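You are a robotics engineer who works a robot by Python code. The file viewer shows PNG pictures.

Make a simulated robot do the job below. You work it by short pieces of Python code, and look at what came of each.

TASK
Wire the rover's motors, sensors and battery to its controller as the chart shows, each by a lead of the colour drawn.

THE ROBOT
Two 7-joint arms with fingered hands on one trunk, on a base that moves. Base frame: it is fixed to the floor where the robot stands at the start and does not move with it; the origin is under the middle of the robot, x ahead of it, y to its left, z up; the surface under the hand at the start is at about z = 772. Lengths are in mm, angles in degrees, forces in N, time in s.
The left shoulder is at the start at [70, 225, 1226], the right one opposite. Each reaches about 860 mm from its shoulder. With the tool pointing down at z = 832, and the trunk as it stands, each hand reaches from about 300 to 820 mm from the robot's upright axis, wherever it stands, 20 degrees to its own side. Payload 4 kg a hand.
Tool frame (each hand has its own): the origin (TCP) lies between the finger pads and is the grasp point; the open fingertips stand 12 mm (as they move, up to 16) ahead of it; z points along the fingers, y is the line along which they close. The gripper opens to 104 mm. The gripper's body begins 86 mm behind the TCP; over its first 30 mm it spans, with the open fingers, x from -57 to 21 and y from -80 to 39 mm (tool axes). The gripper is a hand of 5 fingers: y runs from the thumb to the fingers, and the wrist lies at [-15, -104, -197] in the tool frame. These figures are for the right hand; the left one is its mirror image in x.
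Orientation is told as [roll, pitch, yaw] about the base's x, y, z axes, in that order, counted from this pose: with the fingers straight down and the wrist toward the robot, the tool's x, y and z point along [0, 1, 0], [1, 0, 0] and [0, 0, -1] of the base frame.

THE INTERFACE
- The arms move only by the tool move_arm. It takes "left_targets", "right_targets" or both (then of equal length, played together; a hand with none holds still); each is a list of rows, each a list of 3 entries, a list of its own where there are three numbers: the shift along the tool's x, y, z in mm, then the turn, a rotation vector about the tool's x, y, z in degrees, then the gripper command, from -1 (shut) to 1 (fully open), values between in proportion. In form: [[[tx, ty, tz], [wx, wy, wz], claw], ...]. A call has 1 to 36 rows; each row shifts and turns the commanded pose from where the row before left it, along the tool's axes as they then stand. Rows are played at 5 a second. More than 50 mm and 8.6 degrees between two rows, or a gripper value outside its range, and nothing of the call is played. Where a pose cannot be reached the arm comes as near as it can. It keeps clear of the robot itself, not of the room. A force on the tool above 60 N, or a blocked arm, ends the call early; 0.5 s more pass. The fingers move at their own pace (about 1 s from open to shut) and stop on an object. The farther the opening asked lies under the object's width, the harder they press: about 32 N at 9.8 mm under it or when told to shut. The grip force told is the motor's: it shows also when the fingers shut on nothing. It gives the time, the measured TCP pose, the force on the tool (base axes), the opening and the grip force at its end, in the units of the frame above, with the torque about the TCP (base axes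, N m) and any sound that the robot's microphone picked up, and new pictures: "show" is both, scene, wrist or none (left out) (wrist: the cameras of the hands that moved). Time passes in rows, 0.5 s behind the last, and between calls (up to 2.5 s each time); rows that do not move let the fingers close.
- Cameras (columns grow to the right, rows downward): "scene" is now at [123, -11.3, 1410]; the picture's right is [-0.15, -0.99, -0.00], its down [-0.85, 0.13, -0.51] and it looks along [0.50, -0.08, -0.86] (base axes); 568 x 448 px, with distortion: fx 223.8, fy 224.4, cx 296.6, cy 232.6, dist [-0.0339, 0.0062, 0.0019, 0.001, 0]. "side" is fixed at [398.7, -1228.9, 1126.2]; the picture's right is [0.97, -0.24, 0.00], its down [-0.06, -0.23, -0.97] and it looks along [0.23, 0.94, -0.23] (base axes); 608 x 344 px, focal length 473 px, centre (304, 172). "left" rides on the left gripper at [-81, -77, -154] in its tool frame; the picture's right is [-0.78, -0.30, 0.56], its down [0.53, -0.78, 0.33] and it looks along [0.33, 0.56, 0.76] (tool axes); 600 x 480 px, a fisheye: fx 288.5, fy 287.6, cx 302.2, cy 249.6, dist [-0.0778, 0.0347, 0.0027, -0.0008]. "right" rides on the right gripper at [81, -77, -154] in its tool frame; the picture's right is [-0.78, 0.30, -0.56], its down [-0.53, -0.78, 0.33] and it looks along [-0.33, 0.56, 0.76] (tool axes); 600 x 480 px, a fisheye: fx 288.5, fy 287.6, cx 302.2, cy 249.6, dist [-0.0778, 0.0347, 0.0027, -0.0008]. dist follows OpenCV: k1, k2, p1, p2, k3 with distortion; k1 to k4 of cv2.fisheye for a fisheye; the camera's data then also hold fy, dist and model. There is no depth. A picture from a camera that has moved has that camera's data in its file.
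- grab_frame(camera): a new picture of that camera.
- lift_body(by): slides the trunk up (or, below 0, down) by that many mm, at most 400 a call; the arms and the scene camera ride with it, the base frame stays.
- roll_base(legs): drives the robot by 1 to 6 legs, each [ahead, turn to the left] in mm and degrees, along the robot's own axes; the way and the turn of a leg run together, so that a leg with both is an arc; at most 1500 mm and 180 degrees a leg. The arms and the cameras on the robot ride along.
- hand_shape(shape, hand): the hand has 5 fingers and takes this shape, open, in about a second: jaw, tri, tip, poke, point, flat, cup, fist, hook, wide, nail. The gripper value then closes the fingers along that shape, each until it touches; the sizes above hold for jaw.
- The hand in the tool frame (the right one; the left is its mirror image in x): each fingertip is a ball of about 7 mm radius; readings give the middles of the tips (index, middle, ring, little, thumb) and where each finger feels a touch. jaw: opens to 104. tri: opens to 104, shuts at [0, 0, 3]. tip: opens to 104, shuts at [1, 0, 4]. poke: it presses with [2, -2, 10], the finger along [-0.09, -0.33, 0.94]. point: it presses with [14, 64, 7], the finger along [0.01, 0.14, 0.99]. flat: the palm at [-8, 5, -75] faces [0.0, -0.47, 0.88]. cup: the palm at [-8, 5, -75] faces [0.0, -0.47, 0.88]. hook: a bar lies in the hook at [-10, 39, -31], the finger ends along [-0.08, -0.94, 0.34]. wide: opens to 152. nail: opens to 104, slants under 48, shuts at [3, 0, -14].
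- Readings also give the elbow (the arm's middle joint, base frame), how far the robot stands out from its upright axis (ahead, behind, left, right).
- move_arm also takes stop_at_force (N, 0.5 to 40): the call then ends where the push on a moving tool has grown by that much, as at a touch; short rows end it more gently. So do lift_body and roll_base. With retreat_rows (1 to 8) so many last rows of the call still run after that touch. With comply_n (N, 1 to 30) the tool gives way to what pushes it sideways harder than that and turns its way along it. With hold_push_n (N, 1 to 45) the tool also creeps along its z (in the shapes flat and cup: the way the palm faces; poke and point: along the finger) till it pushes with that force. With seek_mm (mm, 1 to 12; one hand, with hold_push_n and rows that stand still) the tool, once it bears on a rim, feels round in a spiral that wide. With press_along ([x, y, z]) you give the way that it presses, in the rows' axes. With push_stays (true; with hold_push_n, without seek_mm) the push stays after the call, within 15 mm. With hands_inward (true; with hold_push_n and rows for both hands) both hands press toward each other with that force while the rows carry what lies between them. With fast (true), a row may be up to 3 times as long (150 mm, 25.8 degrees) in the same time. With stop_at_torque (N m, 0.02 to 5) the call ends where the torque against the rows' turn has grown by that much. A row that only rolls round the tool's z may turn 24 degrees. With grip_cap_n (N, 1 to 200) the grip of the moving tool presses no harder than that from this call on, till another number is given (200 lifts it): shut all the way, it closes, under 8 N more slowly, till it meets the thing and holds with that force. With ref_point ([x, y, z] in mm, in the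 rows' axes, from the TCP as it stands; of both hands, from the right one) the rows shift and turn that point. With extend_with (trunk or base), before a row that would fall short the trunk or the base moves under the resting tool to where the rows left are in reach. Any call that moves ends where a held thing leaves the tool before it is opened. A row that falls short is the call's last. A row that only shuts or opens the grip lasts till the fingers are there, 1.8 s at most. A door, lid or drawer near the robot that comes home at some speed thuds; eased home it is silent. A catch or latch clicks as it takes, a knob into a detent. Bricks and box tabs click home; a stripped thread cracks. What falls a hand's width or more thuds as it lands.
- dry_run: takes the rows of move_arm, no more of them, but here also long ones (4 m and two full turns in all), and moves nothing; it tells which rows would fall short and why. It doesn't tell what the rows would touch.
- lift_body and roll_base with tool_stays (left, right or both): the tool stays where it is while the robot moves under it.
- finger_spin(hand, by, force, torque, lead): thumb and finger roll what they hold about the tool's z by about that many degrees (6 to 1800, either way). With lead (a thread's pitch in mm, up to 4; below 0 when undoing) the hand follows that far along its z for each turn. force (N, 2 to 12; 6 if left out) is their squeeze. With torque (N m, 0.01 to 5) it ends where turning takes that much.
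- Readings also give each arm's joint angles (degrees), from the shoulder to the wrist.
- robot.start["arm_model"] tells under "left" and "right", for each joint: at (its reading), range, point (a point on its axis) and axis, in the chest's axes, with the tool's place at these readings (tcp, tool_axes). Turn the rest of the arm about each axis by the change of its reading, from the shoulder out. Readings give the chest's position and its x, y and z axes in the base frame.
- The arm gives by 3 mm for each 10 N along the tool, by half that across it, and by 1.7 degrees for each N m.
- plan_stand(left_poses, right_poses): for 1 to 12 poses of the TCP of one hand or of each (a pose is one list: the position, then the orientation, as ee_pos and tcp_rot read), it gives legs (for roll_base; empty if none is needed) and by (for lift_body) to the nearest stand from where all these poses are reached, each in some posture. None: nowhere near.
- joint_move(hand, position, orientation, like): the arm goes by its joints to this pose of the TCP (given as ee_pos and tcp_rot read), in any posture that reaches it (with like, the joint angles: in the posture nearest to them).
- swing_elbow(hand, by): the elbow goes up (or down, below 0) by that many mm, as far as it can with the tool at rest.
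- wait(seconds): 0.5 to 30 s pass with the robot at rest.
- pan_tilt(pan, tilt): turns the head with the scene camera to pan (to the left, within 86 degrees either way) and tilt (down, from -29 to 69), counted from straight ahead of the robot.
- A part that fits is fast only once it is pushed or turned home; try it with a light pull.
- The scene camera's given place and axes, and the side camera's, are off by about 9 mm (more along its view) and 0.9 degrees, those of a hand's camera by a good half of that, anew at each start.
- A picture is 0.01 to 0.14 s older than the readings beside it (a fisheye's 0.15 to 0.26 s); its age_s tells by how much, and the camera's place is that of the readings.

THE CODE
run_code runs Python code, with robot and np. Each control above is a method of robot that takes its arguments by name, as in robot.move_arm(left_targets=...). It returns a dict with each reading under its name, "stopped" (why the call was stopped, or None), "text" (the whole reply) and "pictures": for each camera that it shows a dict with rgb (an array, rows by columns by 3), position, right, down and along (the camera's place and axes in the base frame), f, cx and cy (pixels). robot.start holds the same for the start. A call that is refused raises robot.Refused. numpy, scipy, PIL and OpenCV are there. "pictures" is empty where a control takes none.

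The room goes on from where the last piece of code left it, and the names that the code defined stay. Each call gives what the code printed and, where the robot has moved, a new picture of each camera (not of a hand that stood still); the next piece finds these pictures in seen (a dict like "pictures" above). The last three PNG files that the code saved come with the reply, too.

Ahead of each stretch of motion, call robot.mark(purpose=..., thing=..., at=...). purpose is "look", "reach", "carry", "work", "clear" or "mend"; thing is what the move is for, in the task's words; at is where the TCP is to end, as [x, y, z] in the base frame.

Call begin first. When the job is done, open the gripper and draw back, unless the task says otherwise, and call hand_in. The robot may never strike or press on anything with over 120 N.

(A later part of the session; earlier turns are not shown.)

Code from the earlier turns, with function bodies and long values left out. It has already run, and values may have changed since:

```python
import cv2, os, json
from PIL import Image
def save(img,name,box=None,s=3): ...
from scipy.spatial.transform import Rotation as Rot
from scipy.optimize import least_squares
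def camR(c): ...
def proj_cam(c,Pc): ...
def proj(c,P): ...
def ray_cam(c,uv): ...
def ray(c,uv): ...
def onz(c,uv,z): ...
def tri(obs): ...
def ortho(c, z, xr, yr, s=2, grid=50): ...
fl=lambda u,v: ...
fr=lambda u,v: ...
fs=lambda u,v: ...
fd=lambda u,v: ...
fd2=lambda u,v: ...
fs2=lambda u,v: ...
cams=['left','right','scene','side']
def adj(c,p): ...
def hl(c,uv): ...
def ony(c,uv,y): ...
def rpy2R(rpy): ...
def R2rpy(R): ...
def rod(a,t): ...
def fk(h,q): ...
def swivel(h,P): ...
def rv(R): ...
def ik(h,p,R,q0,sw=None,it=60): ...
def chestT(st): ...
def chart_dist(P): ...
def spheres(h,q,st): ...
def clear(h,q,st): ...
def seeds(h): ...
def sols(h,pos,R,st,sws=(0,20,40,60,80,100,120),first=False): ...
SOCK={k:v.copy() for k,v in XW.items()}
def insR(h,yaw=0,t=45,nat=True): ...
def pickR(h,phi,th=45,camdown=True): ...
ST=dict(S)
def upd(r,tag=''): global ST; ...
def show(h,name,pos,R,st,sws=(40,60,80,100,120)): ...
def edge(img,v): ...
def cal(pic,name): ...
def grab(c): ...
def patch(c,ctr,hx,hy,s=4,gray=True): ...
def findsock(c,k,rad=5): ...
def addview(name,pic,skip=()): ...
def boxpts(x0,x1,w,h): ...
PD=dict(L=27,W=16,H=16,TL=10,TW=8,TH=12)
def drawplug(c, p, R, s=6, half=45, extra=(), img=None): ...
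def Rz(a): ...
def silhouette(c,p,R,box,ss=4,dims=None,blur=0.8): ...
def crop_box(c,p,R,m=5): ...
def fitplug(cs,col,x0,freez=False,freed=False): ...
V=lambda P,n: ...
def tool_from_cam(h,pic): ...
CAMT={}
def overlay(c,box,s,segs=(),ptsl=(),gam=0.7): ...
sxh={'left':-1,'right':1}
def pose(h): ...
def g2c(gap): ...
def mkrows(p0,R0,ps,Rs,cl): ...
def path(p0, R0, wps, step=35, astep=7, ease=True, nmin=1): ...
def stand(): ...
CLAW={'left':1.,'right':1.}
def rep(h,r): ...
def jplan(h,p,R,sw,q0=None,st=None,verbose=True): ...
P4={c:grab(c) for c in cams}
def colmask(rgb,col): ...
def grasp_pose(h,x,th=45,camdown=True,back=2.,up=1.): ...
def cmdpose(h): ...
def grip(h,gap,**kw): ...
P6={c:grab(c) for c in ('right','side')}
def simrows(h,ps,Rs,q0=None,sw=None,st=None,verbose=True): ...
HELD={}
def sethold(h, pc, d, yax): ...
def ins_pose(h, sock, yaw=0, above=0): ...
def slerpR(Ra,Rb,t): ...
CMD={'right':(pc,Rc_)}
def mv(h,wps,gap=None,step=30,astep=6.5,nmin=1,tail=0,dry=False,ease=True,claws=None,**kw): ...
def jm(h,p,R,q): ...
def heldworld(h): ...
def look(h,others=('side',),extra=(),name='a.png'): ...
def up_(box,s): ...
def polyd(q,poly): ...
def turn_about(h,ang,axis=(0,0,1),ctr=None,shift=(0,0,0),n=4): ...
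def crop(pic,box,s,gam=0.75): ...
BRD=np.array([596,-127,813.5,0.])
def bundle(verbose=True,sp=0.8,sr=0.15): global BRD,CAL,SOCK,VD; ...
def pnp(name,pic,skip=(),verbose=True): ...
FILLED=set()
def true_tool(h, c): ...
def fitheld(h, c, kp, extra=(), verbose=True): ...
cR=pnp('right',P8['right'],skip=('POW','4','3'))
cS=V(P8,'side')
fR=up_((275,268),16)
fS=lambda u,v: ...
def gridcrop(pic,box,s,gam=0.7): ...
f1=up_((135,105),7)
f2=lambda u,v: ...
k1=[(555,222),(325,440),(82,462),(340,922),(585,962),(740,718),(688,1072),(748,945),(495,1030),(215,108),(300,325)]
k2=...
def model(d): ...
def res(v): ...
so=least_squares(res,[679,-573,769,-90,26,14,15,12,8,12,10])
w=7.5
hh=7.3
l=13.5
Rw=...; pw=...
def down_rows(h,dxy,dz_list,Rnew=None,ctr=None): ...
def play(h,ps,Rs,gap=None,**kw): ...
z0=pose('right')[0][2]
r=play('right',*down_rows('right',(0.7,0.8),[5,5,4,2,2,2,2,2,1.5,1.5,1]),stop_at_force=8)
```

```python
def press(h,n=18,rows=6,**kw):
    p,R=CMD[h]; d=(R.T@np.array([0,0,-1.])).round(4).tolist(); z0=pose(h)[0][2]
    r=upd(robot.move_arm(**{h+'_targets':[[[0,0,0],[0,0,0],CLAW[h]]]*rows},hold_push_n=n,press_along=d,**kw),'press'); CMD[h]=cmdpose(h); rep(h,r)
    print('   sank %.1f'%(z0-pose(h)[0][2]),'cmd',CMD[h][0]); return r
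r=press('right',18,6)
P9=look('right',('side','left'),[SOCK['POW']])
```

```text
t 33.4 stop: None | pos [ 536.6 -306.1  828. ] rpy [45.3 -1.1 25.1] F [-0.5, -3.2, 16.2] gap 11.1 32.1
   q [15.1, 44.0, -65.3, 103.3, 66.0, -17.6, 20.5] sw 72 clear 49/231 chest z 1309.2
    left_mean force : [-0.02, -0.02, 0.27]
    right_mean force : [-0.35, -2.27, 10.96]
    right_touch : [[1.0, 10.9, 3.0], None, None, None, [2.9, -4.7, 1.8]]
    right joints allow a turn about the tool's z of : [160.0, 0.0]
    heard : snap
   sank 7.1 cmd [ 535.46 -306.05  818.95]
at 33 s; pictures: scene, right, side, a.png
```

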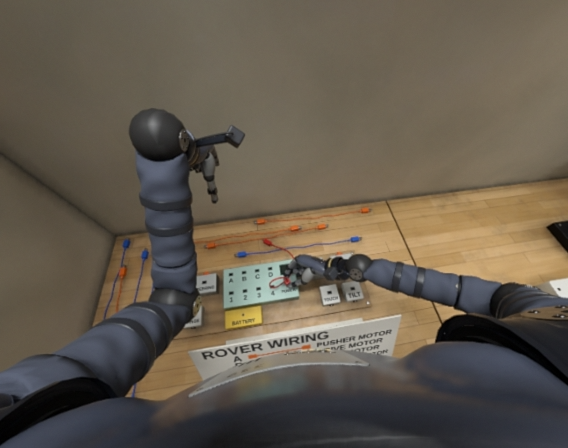

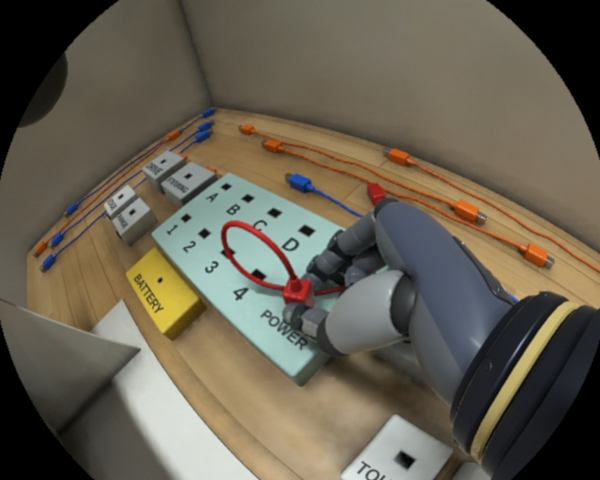

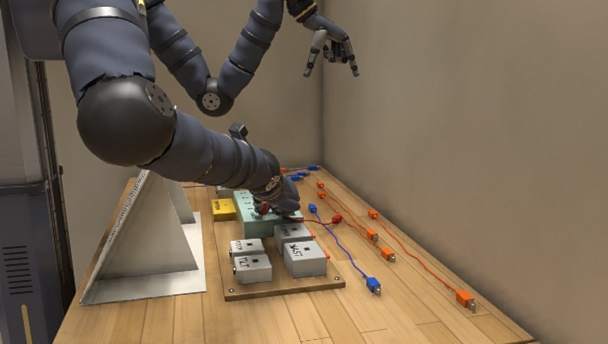

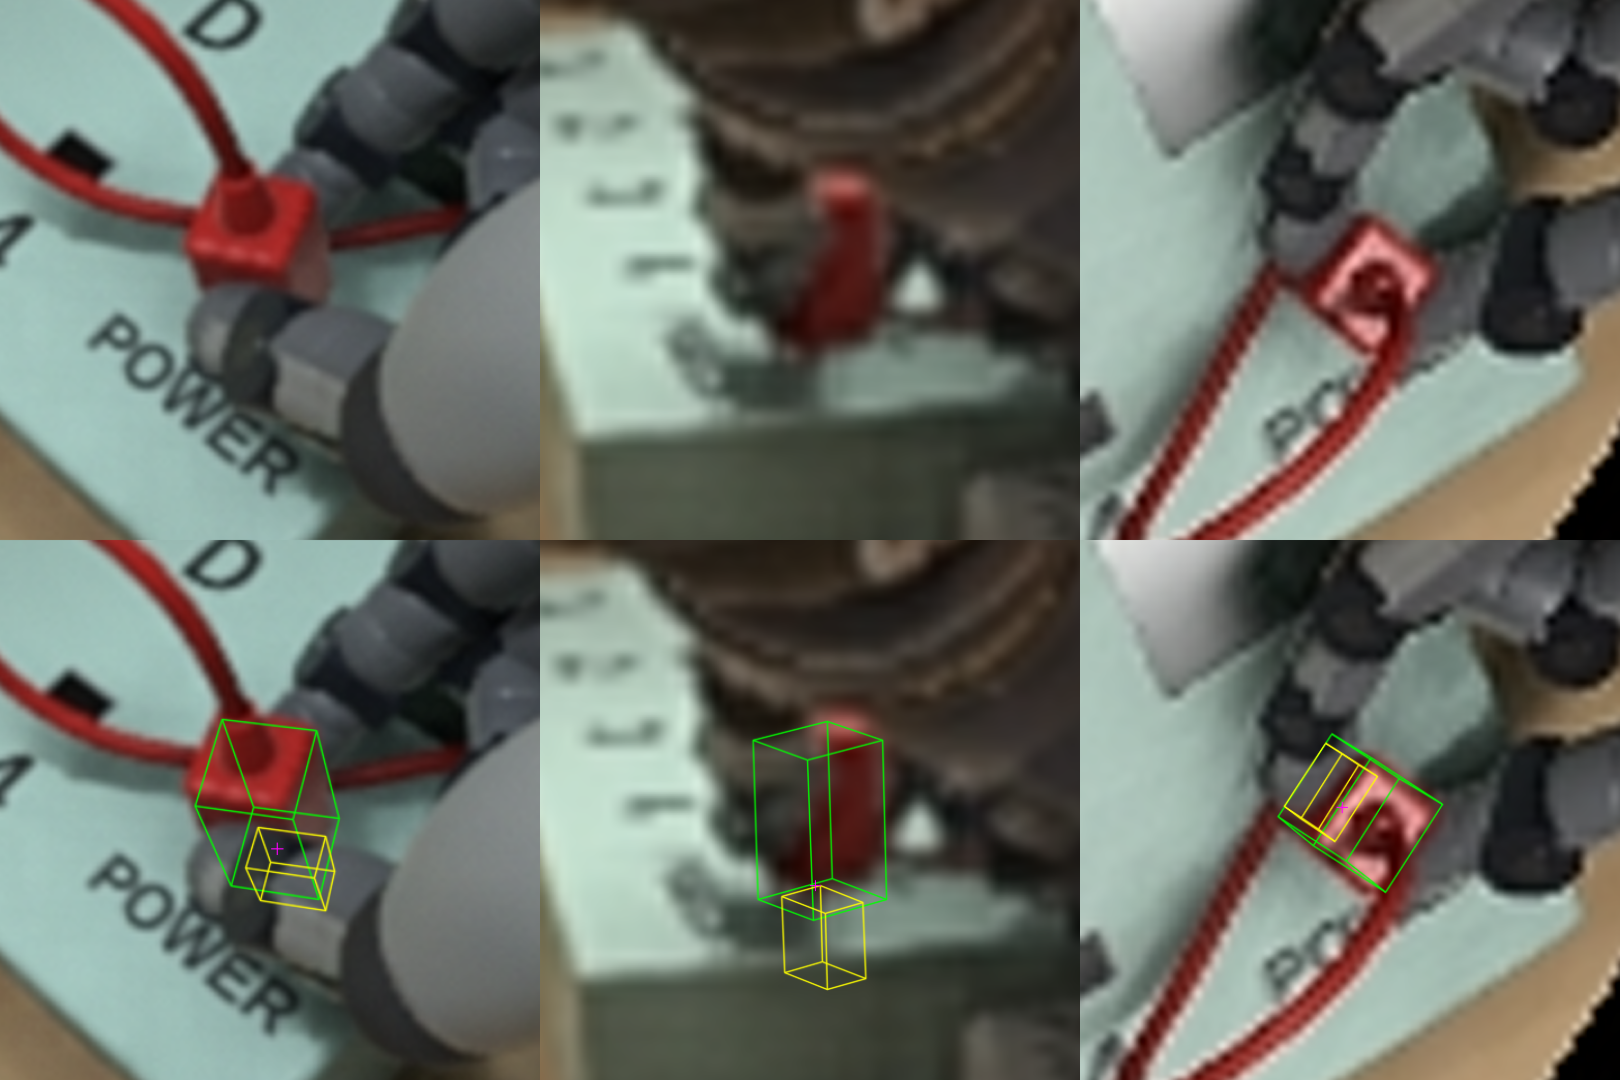

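```python
p,R=CMD['right']
r=play('right',[p+[0,0,7],p+[0,0,12.5],p+[0,0,12.5],p+[0,0,12.5]],[R]*4)
print(cmdpose('right')[0])
```

```text
t 34.3 stop: None | pos [ 535.8 -306.4  831.1] rpy [44.8 -0.2 25.1] F [0.2, 0.3, -4.6] gap 10.7 32.5
   q [14.2, 44.0, -63.8, 104.5, 63.1, -19.5, 23.1] sw 71 clear 47/233 chest z 1308.9
    left_mean force : [0.11, 0.23, 0.22]
    right_mean force : [-0.5, 0.57, -3.14]
    right_touch : [[0.8, 11.0, 4.0], None, None, None, [0.6, -5.3, 2.1]]
    right joints allow a turn about the tool's z of : [160.0, 0.0]
[ 535.76 -305.97  831.69]
at 34 s; pictures: scene, side
```

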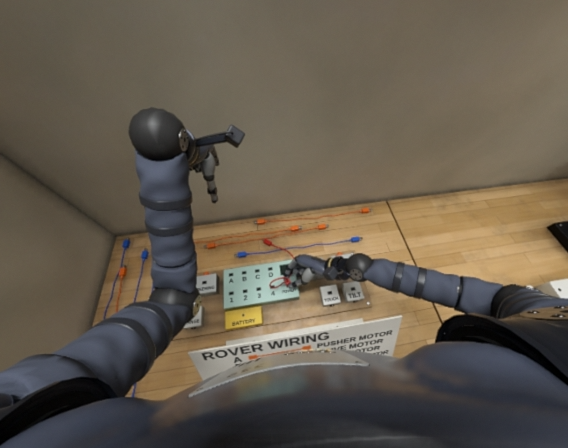

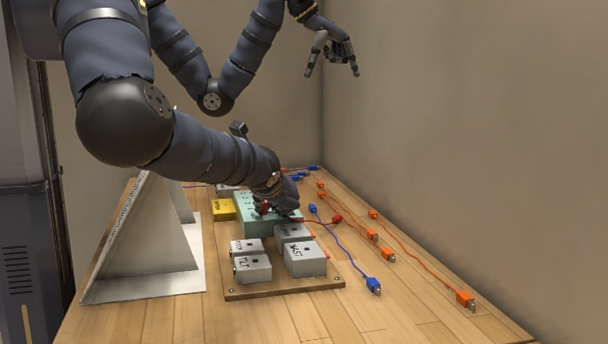

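```python
FILLED.add('POW')
Image.fromarray(np.hstack([crop(P4['side'],(400,200,470,280),12,0.6),crop(P6['side'],(395,245,465,325),12,0.6)])).save('a.png')
```

```text
at 34 s; pictures: a.png
```

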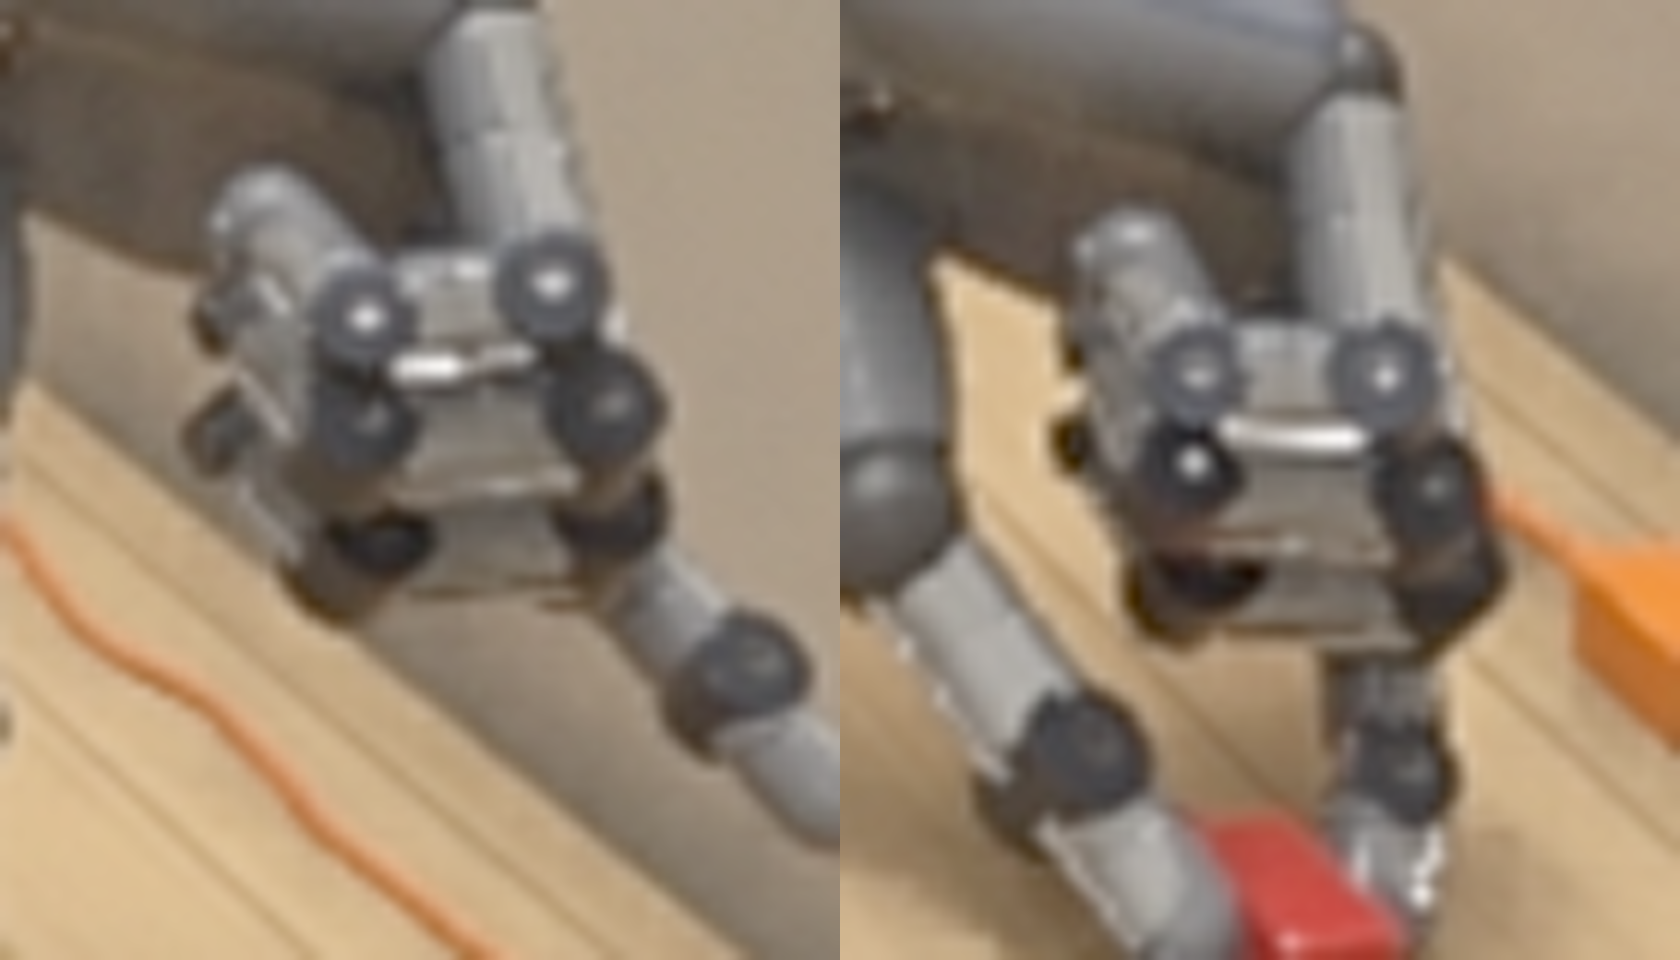

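```python
def on_tool_x(c,uv,p,R,x):
    o=R.T@(np.array(c['position'])-p); d=R.T@ray(c,uv); return o+d*(x-o[0])/d[0]
fa=up_((400,200),12); fb_=lambda u,v:up_((395,245),12)(u-840,v)
for PP,f,ks in ((P4,fa,[('lPIP',550,287,-48),('lDIP',365,315,-46),('rPIP',605,403,-34),('rDIP',365,420,-33),('mPIP',612,512,-18),('mDIP',378,530,-17),('ltip',262,215,-36)]),(P6,fb_,[('lPIP',1385,378,-48),('lDIP',1197,372,-46),('rPIP',1435,490,-34),('rDIP',1195,470,-33),('mPIP',1450,580,-18),('mDIP',1215,570,-17),('lMCP',1355,60,-52),('ltip',1125,250,-36)])):
    p,R=tool_from_cam('right',PP['right'])
    print({k:on_tool_x(V(PP,'side'),f(u,v),p,R,x).round().tolist() for k,u,v,x in ks})
```

```text
{'lPIP': [-48.0, 11.0, -46.0], 'lDIP': [-46.0, -11.0, -45.0], 'rPIP': [-34.0, 22.0, -37.0], 'rDIP': [-33.0, -7.0, -38.0], 'mPIP': [-18.0, 28.0, -30.0], 'mDIP': [-17.0, -1.0, -31.0], 'ltip': [-36.0, -13.0, -63.0]}
{'lPIP': [-48.0, 9.0, -46.0], 'lDIP': [-46.0, -13.0, -50.0], 'rPIP': [-34.0, 18.0, -36.0], 'rDIP': [-33.0, -10.0, -42.0], 'mPIP': [-18.0, 25.0, -29.0], 'mDIP': [-17.0, -3.0, -35.0], 'lMCP': [-52.0, 16.0, -82.0], 'ltip': [-36.0, -11.0, -68.0]}
at 34 s; pictures: none, as the robot has not moved
```

```python
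p,R=CMD['right']; Rp=pickR('right',-90,40); pp=np.array([685,-665,930.])
wps=[(p-R[:,2]*30+[0,0,6],R),(p-R[:,2]*75+[10,0,25],slerpR(R,Rp,0.08)),(np.array([640,-520,945.]),slerpR(R,Rp,0.5)),(pp,Rp)]
o=mv('right',wps,dry=True)
robot.mark(purpose='clear',thing='red lead',at=pp.tolist())
r=grip('right',34)
r=mv('right',wps)
PA={c:grab(c) for c in cams}
save(PA['left']['rgb'],'a.png',(400,250,600,480),5); save(PA['side']['rgb'],'b.png',(190,140,400,290),7)
```

```text
n 18 ok True end [ 31.  57. -60. 114.   2. -85.  43.] sw 73 clear min [ 53. 115.] end [147. 115.] maxstep 7.0 min|j6| 20.0
every row is in reach
t 36.5 stop: None | pos [ 536.  -306.4  831.2] rpy [44.9 -0.3 25.1] F [-0.9, -0.5, -0.1] gap 34.6 0.0
   q [14.3, 44.0, -64.0, 104.4, 63.5, -19.2, 22.7] sw 71 clear 47/233 chest z 1309.1
    left_mean force : [-0.05, 0.06, -0.05]
    right_mean force : [-0.44, -0.03, -0.51]
    right joints allow a turn about the tool's z of : [160.0, 0.0]
   tips [-0.3, 24.6, 4.6] [-0.2, -24.6, 2.5]
t 40.5 stop: None | pos [ 684.4 -663.3  932.1] rpy [-39.9  -0.    0.1] F [1.7, -0.7, 1.0] gap 33.7 0.0
   q [31.0, 57.3, -59.8, 114.1, 2.2, -85.6, 42.6] sw 73 clear 147/116 chest z 1308.5
    right joints allow a turn about the tool's z of : [190.0, -230.0]
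at 41 s; pictures: scene, right, side, a.png, b.png
```

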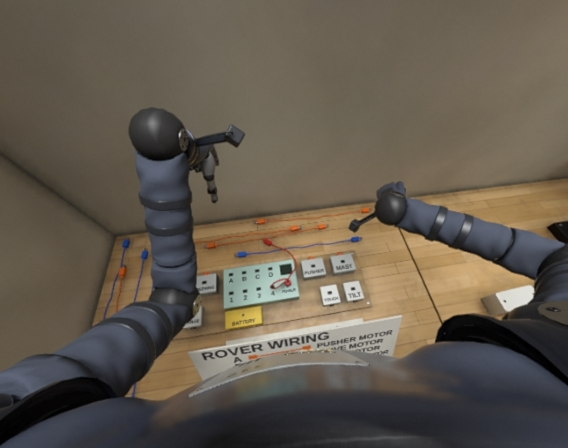

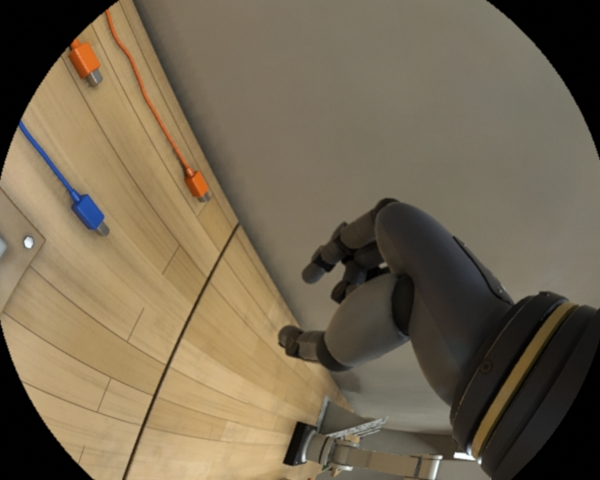

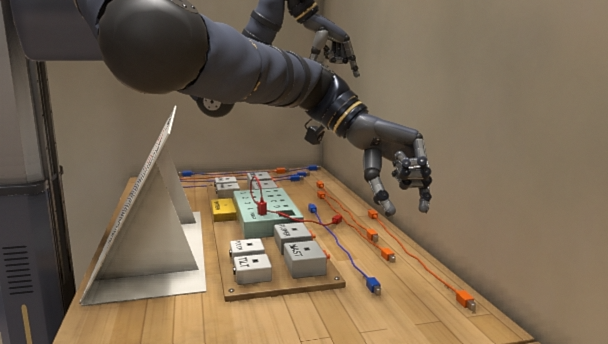

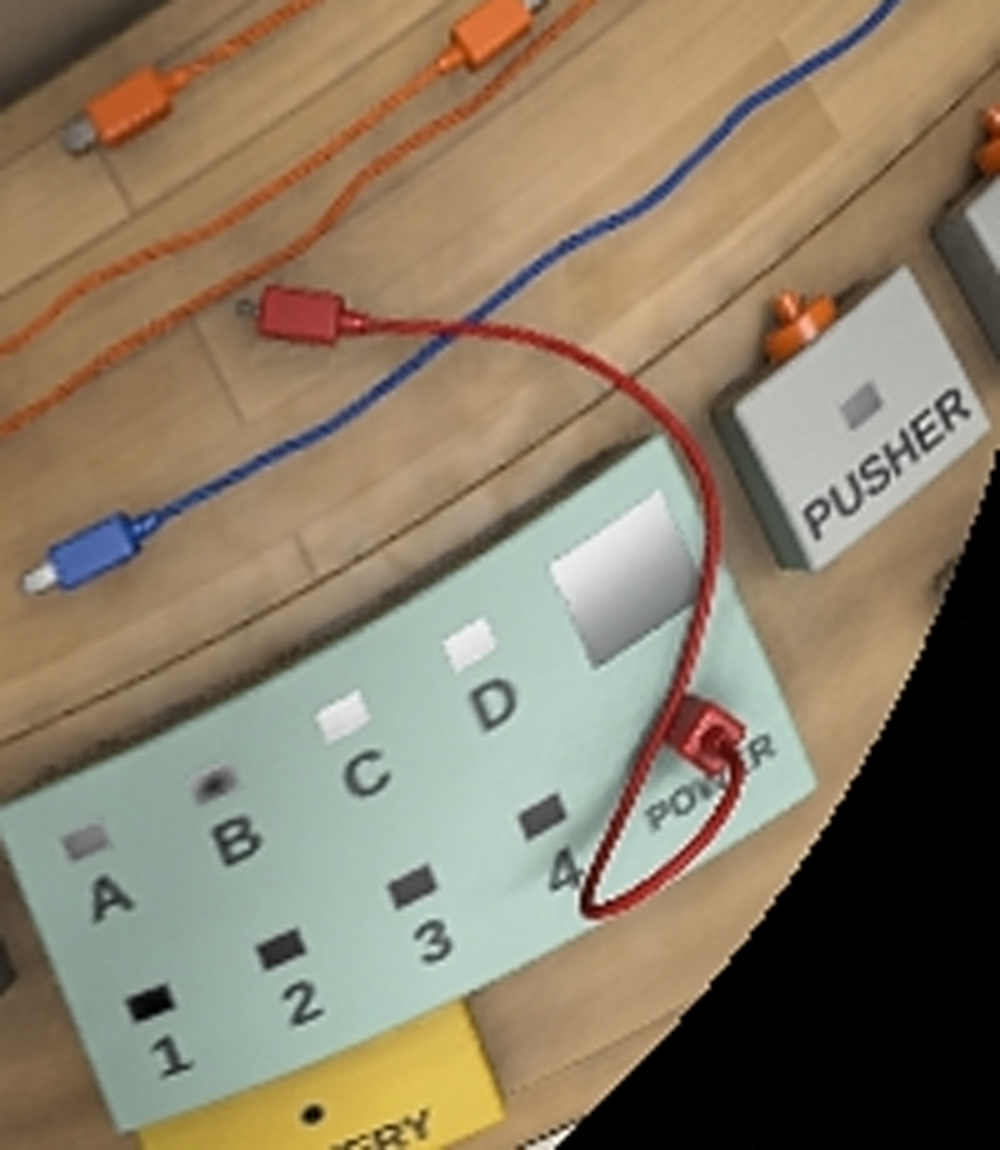

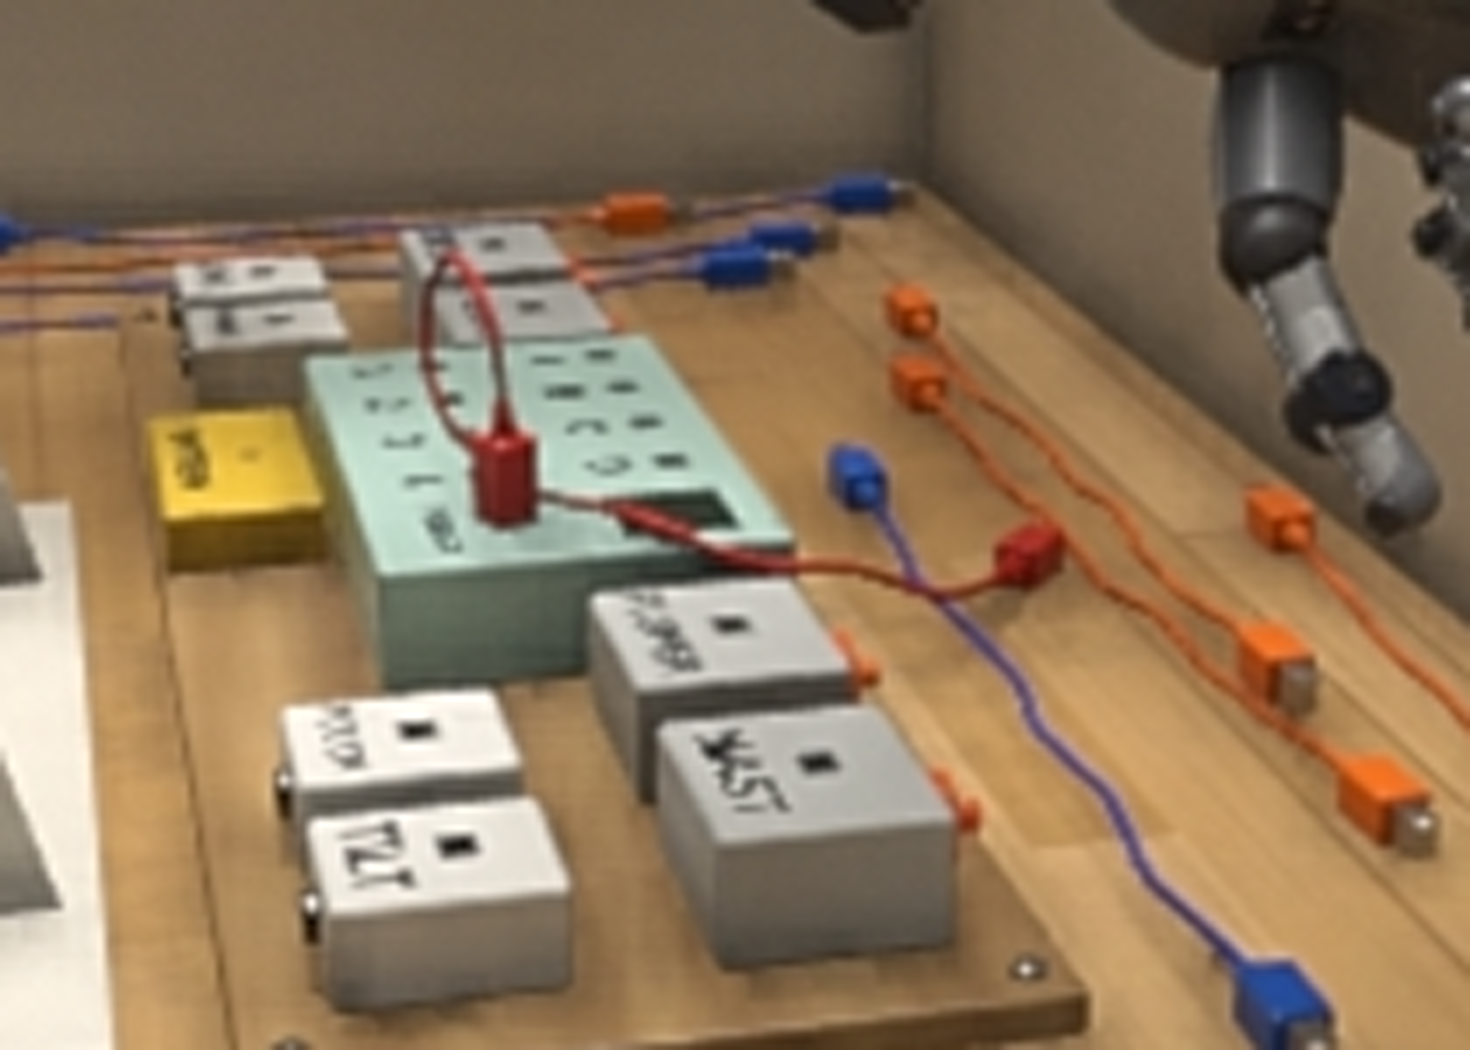

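```python
def seg(a,b,r,n): return [(np.array(a,float)+(np.array(b,float)-np.array(a,float))*t,r) for t in np.linspace(0,1,n)]
def handmodel(h,half=12.):
    M=[]
    def add(name,L): M.extend((name,c,r) for c,r in L)
    add('tips',[(np.array([.5,2+half,4]),7),(np.array([0,2-half,3]),7)])
    add('index',seg((1,6+half,-8),(2,18+half*.6,-38),7.5,4)+seg((2,18+half*.6,-38),(5,27,-80),9,5))
    add('thumb',seg((0,-4-half,-7),(0,-14-half,-22),7.5,3)+seg((0,-14-half,-22),(0,-44,-48),8.5,4)+seg((0,-46,-58),(0,-45,-90),17,3))
    add('middle',seg((-10,29,-27),(-9,1,-30),7.5,5)+seg((-10,29,-27),(-12,29,-80),8,5))
    add('ring',seg((-27,23,-33.5),(-26,-5,-37),7.5,5)+seg((-27,23,-33.5),(-29,26,-80),8,5))
    add('little',seg((-41,13,-43),(-39,-9,-44.5),7.5,4)+seg((-41,13,-43),(-46,19,-80),8,5)+seg((-39,-9,-44.5),(-36,-9,-62),7,2))
    for x in(-44,-20,8): add('palm',seg((x,22,-84),(x*.8-3,-45,-122),14,5))
    ax=np.array([0,.6,.8]); e1=np.array([1,0,0.]); e2=np.cross(ax,e1); w=np.array([-15,-104,-197.])
    for t in (60,85): add('flange',[(w+ax*t+31*(np.cos(a)*e1+np.sin(a)*e2),12) for a in np.linspace(0,2*np.pi,12,endpoint=False)])
    add('wrist',[(w,42),(w+ax*35,38)])
    Rc=CAMT['right']; o=np.array([81,-77,-154.])
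    add('cam',[(o+Rc@np.array([a,b,c]),2) for a in(-10,10) for b in(-10,10) for c in(0,-22)]+[(o+Rc@np.array([0,0,-11]),12)])
    add('bracket',seg(o+Rc@np.array([0,0,-15]),w+ax*45+[35,0,0],7,6))
    return [m[0] for m in M],np.array([m[1] for m in M])*[sxh[h],1,1],np.array([m[2] for m in M],float)
def boxes():
    z=BRD[2]; x,y=BRD[:2]; B={'ctrl':(x-101.5,x+20.5,y-202,y+23.5,z),'batbox':(x-155,x-107.5,y-81,y+21,z-18),'board':(x-158,x+36,y-426,y+248,z-42)}
    for k in('DRIVE','STEER','PUSH','MAST'): s=SOCK[k]; B[k+'box']=(s[0]-35,s[0]+25,s[1]-37,s[1]+37,s[2]); B[k+'knob']=(s[0]+25,s[0]+43,s[1]-13,s[1]+13,s[2]-6)
    for k in('EDGE','RANGE','TOUCH','TILT'): s=SOCK[k]; B[k+'box']=(s[0]-34,s[0]+23,s[1]-27,s[1]+27,s[2])
    for k in FILLED: s=SOCK[k]; B[k+'plug']=(s[0]-8,s[0]+8,s[1]-8,s[1]+8,s[2]+27); B[k+'relief']=(s[0]-3,s[0]+3,s[1]-3,s[1]+3,s[2]+40)
    B['table']=(212,835,-1500,312,ZT); return B
ZT=761.3; ZP=768.6
def hclear(h,p,R,half=12.,n=4,skip=('tips',),pr=True):
    nm,C,r=handmodel(h,half); W=C@R.T+p; out={}
    D={k:np.linalg.norm(np.maximum(0,np.c_[np.maximum(b[0]-W[:,0],W[:,0]-b[1]),np.maximum(b[2]-W[:,1],W[:,1]-b[3]),W[:,2]-b[4]]),axis=1)-r for k,b in boxes().items()}
    D['chart']=chart_dist(W)+1-r; D['wallL']=321-W[:,1]-r; D['wallB']=843-W[:,0]-r
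    for k,d in D.items():
        for a,dd in zip(nm,d):
            if a in skip and k[:4]!='wall': continue
            if dd<out.get((a,k),1e9): out[(a,k)]=dd
    o=sorted(out.items(),key=lambda t:t[1])
    if pr: print(', '.join('%s/%s %.0f'%(a,k,d) for (a,k),d in o[:n]))
    return o[0]
cl_=pnp('left',PA['left']); cs=[cl_,V(PA,'side')]
f=fitplug(cs,'red',[712,-273,ZP,52],True); print(f)
Image.fromarray(np.hstack([np.vstack(drawplug(c,f[0][:3],Rz(f[0][3]),12,20)) for c in cs])).save('a.png')
GP={'right':np.array([0.3,2.0,3.6]),'left':np.array([-0.3,2.0,3.6])}
for th in (40,45,48): hclear('left',*grasp_pose('left',f[0],th,back=5))
for th in (45,50):
  for psi in (0,-5,-15,-30):
    R=insR('left',psi,th); p=SOCK['BAT']+[0,0,13.5+5-2]-R@GP['left']; print(th,psi,end=' '); hclear('left',p,R,n=3); print('      +15',end=' '); hclear('left',p+[0,0,15],R,n=1)
```

```text
pnp left ['A', 'B', 'C', 'D', '2', '3', '4', 'DRIVE', 'STEER', 'PUSH'] [-0.06 -0.05 -0.1  -0.03  0.    0.01] res 0.42
(array([ 716.25, -250.65,  771.06,   51.49]), {'L': 27, 'W': 15, 'H': 14.6, 'TL': 13, 'TW': 7.7, 'TH': 11.5}, np.float32(0.1869864))
thumb/table 12, index/table 12, cam/POWplug 12, thumb/ctrl 17
cam/ctrl 4, cam/PUSHbox 9, index/table 11, thumb/table 11
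cam/ctrl -2, cam/PUSHbox 7, thumb/ctrl 9, bracket/ctrl 10
45 0 ring/ctrl -1, index/ctrl 4, middle/ctrl 5
      +15 cam/chart 3
45 -5 ring/ctrl -3, index/ctrl 3, little/ctrl 4
      +15 cam/chart 8
45 -15 little/ctrl -3, ring/ctrl -3, index/ctrl 3
      +15 little/ctrl 10
45 -30 little/ctrl -6, ring/ctrl -3, index/ctrl 3
      +15 little/ctrl 9
50 0 ring/ctrl -4, middle/ctrl 2, index/ctrl 3
      +15 ring/ctrl 9
50 -5 ring/ctrl -7, middle/ctrl 2, index/ctrl 3
      +15 ring/ctrl 8
50 -15 ring/ctrl -7, little/ctrl -4, index/ctrl 2
      +15 little/ctrl 4
50 -30 little/ctrl -8, ring/ctrl -7, index/ctrl 2
      +15 little/ctrl 4
at 41 s; pictures: a.png
```

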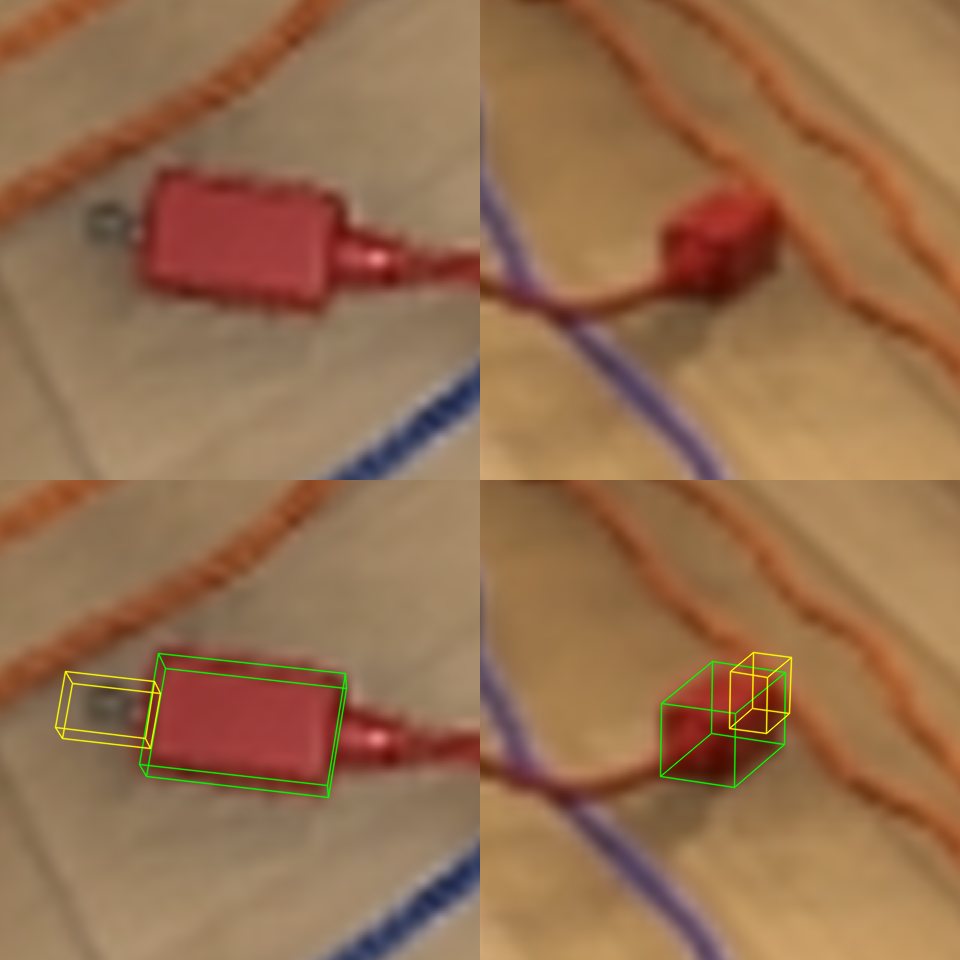

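```python
pg,Rg=grasp_pose('left',f[0],43,back=5); ph=pg+[0,0,85]
qs=jplan('left',ph,Rg,95)
def jcheck(h,q,n=21):
    q0=np.array(ST[h+'_joint angles']); st=stand(); Rc,tc=chestT(st); w=None; oth='left' if h=='right' else 'right'; Co,ro,_=spheres(oth,ST[oth+'_joint angles'],st); dm=1e9
    for t in np.linspace(0,1,n):
        qq=q0+(q-q0)*t; p,R,_,_=fk(h,qq); o=hclear(h,Rc@p+tc,Rc@R,CLAW[h]*26+33,pr=False,skip=())
        if w is None or o[1]<w[1]: w=o+(t,)
        C,r_,_=spheres(h,qq,st); dm=min(dm,(np.linalg.norm(C[:,None]-Co[None],axis=2)-r_[:,None]-ro[None]).min())
    print('hand min',w,'other arm %.0f'%dm)
jcheck('left',qs[0])
ps,Rs=path(ph,Rg,[(pg,Rg)],20); simrows('left',ps,Rs,qs[0]);
```

```text
[ 48.  16. -95.  94.  -7. -82.  42.] min clear [28. 62.] tcp [[730, -161, 1096], [743, -215, 1083], [744, -260, 1050], [736, -285, 998], [724, -285, 932], [710, -255, 860]]
hand min (('index', 'wallB'), np.float64(28.620031522465297), np.float64(0.25)) other arm 68
n 6 ok True end [ 42.  11. -98.  77. -14. -72.  49.] sw 96 clear min [ 78. 113.] end [ 78. 113.] maxstep 4.0 min|j6| 72.0
at 41 s; pictures: none, as the robot has not moved
```

```python
robot.mark(purpose='reach',thing='red lead',at=pg.tolist())
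r=jm('left',ph,Rg,qs[0])
PB={c:grab(c) for c in ('left','side')}
cl_=pnp('left',PB['left']); cs=[cl_,pnp('left',PA['left'],verbose=False),V(PA,'side')]
f=fitplug(cs,'red',f[0],True); print(f)
Image.fromarray(np.hstack(drawplug(cl_,f[0][:3],Rz(f[0][3]),12,32))).save('a.png')
```

```text
t 43.4 stop: None | pos [ 711.6 -256.   859. ] rpy [ 42.8  -0.  -38.7] F [0.2, 0.5, 0.7] gap 104.0 0.1
   q [46.6, 15.8, -93.6, 93.6, -8.2, -81.8, 40.6] sw 93 clear 104/113 chest z 1309.5
pnp left [] [0. 0. 0. 0. 0. 0.] 
(array([ 716.97, -251.55,  769.73,   50.19]), {'L': 27, 'W': 15, 'H': 14.6, 'TL': 13, 'TW': 7.7, 'TH': 11.5}, np.float32(0.23345207))
at 43 s; pictures: scene, left, side, a.png
```

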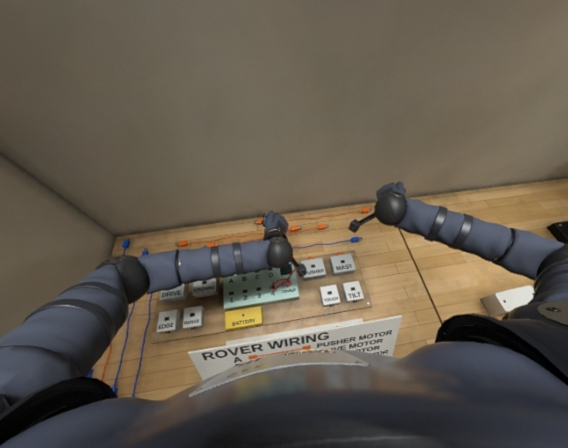

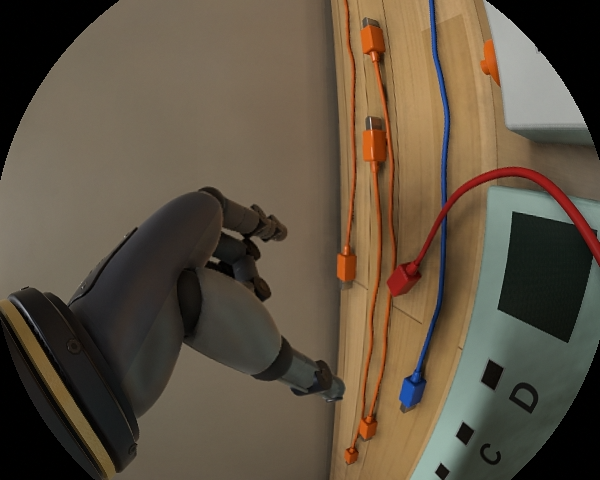

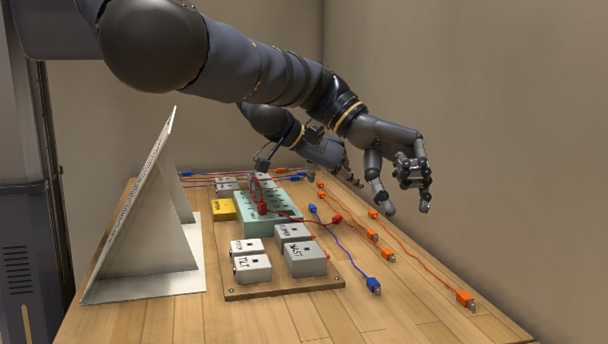

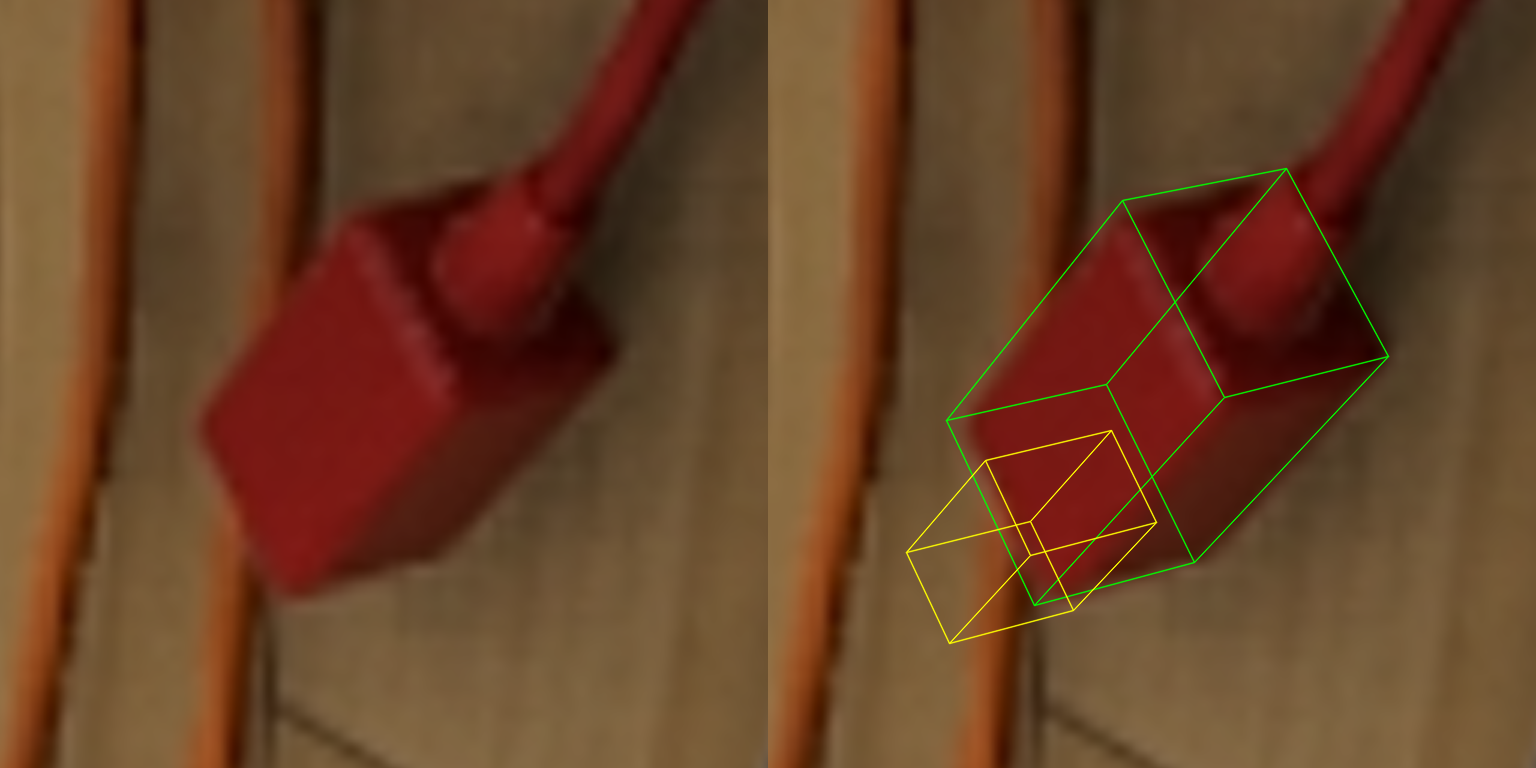

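```python
src_fs=findsock
def findsock(c,k,rad=5):
    ctr=SOCK[k]; s=4; hx,hy=(8,10) if k not in('POW','BAT') else (7,7)
    if ((ctr-c['position'])@c['along'])<20: return None
    im,uv=patch(c,ctr,hx+rad,hy+rad,s); H,W=c['rgb'].shape[:2]
    if uv[...,0].min()<2 or uv[...,1].min()<2 or uv[...,0].max()>W-3 or uv[...,1].max()>H-3: return None
    if c.get('model')=='fisheye' and np.hypot(uv[...,0]-c['cx'],uv[...,1]-c['cy']).max()>303: return None
    mmpx=2*(hx+rad)/np.linalg.norm(uv[0,uv.shape[1]//2]-uv[-1,uv.shape[1]//2]); mmpy=2*(hy+rad)/np.linalg.norm(uv[uv.shape[0]//2,0]-uv[uv.shape[0]//2,-1])
    X,Y=np.meshgrid(np.arange(-hx*s,hx*s+1)/s,np.arange(-hy*s,hy*s+1)/s,indexing='ij')
    T=((np.abs(X)<=4.4)&(np.abs(Y)<=6.4)) if k not in('POW','BAT') else (np.hypot(X,Y)<=3.2)
    T=cv2.GaussianBlur(T.astype(np.float32),(0,0),sigmaX=0.8*mmpy*s,sigmaY=0.8*mmpx*s)
    m=np.abs(cv2.matchTemplate(im,T,cv2.TM_CCOEFF_NORMED)); i,j=np.unravel_index(m.argmax(),m.shape)
    if m[i,j]<0.92 or i in(0,m.shape[0]-1) or j in(0,m.shape[1]-1): return None
    di=0.5*(m[i-1,j]-m[i+1,j])/(m[i-1,j]-2*m[i,j]+m[i+1,j]); dj=0.5*(m[i,j-1]-m[i,j+1])/(m[i,j-1]-2*m[i,j]+m[i,j+1])
    p=ctr+[rad-(i+di)/s,rad-(j+dj)/s,0]
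    return proj(c,p)[0],p-ctr,m[i,j]
def ov_inv(c,p,s,half):
    u=proj(c,p)[0]; return up_((int(round(u[0]))-half,int(round(u[1]))-half),s)
fo=ov_inv(cl_,f[0][:3],12,32)
cl2=pnp('left',PB['left']); cA=pnp('left',PA['left'])
fA=ov_inv(pnp('left',PA['left'],verbose=False),np.array([716.25,-250.65,771.06]),12,20)
l,w,hh=13.5,7.5,7.3
K=[(cl2,fo(350,212),(-l,-w,hh)),(cl2,fo(455,400),(-l,w,hh)),(cl2,fo(625,355),(-l,w,-hh)),(cl2,fo(435,560),(l,w,-hh)),(cl2,fo(285,610),(l,w,hh)),(cl2,fo(190,425),(l,-w,hh)),(cl2,fo(550,195),(-l-10.3,0,0)),
   (cA,fA(155,168),(l,-w,hh)),(cA,fA(138,292),(l,w,hh)),(cA,fA(325,315),(-l,w,hh)),(cA,fA(342,192),(-l,-w,hh))]
def Rplug(v): return Rot.from_euler('xyz',v,degrees=True).as_matrix()
so=least_squares(lambda v:np.concatenate([proj(c,v[:3]+Rplug(v[3:])@np.array(X))[0]-uv for c,uv,X in K]),[716,-251,770,0,0,50]); print(so.x,so.fun.round(1))
xr=so.x
```

```text
pnp left [] [0. 0. 0. 0. 0. 0.] 
pnp left ['A', '1', '2', '3', '4', 'DRIVE', 'STEER', 'PUSH'] [-0.1  -0.16 -0.07 -0.04  0.    0.01] res 0.29
[ 716.7  -251.24  769.4    -1.61    2.88   50.66] [-0.2  0.   0.   0.6 -0.3 -0.   0.6 -0.1 -0.3  0.2 -0.2  0.5  0.6 -0.2  0.4  0.2  0.1 -1.   0.  -0.9  0.2 -0. ]
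at 43 s; pictures: none, as the robot has not moved
```

```python
c=V(PB,'left'); ims=[]
for k in 'BCD':
    im,uv=patch(c,SOCK[k],16,16,10,gray=False); im=np.clip(im*1.5,0,255).astype(np.uint8); cv2.rectangle(im,(160-64,160-44),(160+64,160+44),(255,0,0),1); ims.append(im); print(k,uv[160,160],np.hypot(uv[...,0]-c['cx'],uv[...,1]-c['cy']).max())
Image.fromarray(np.hstack(ims)).save('a.png')
```

```text
B [441.52 472.57] 289.14105
C [464.04 434.12] 276.61453
D [491.23 375.49] 262.8236
at 43 s; pictures: a.png
```

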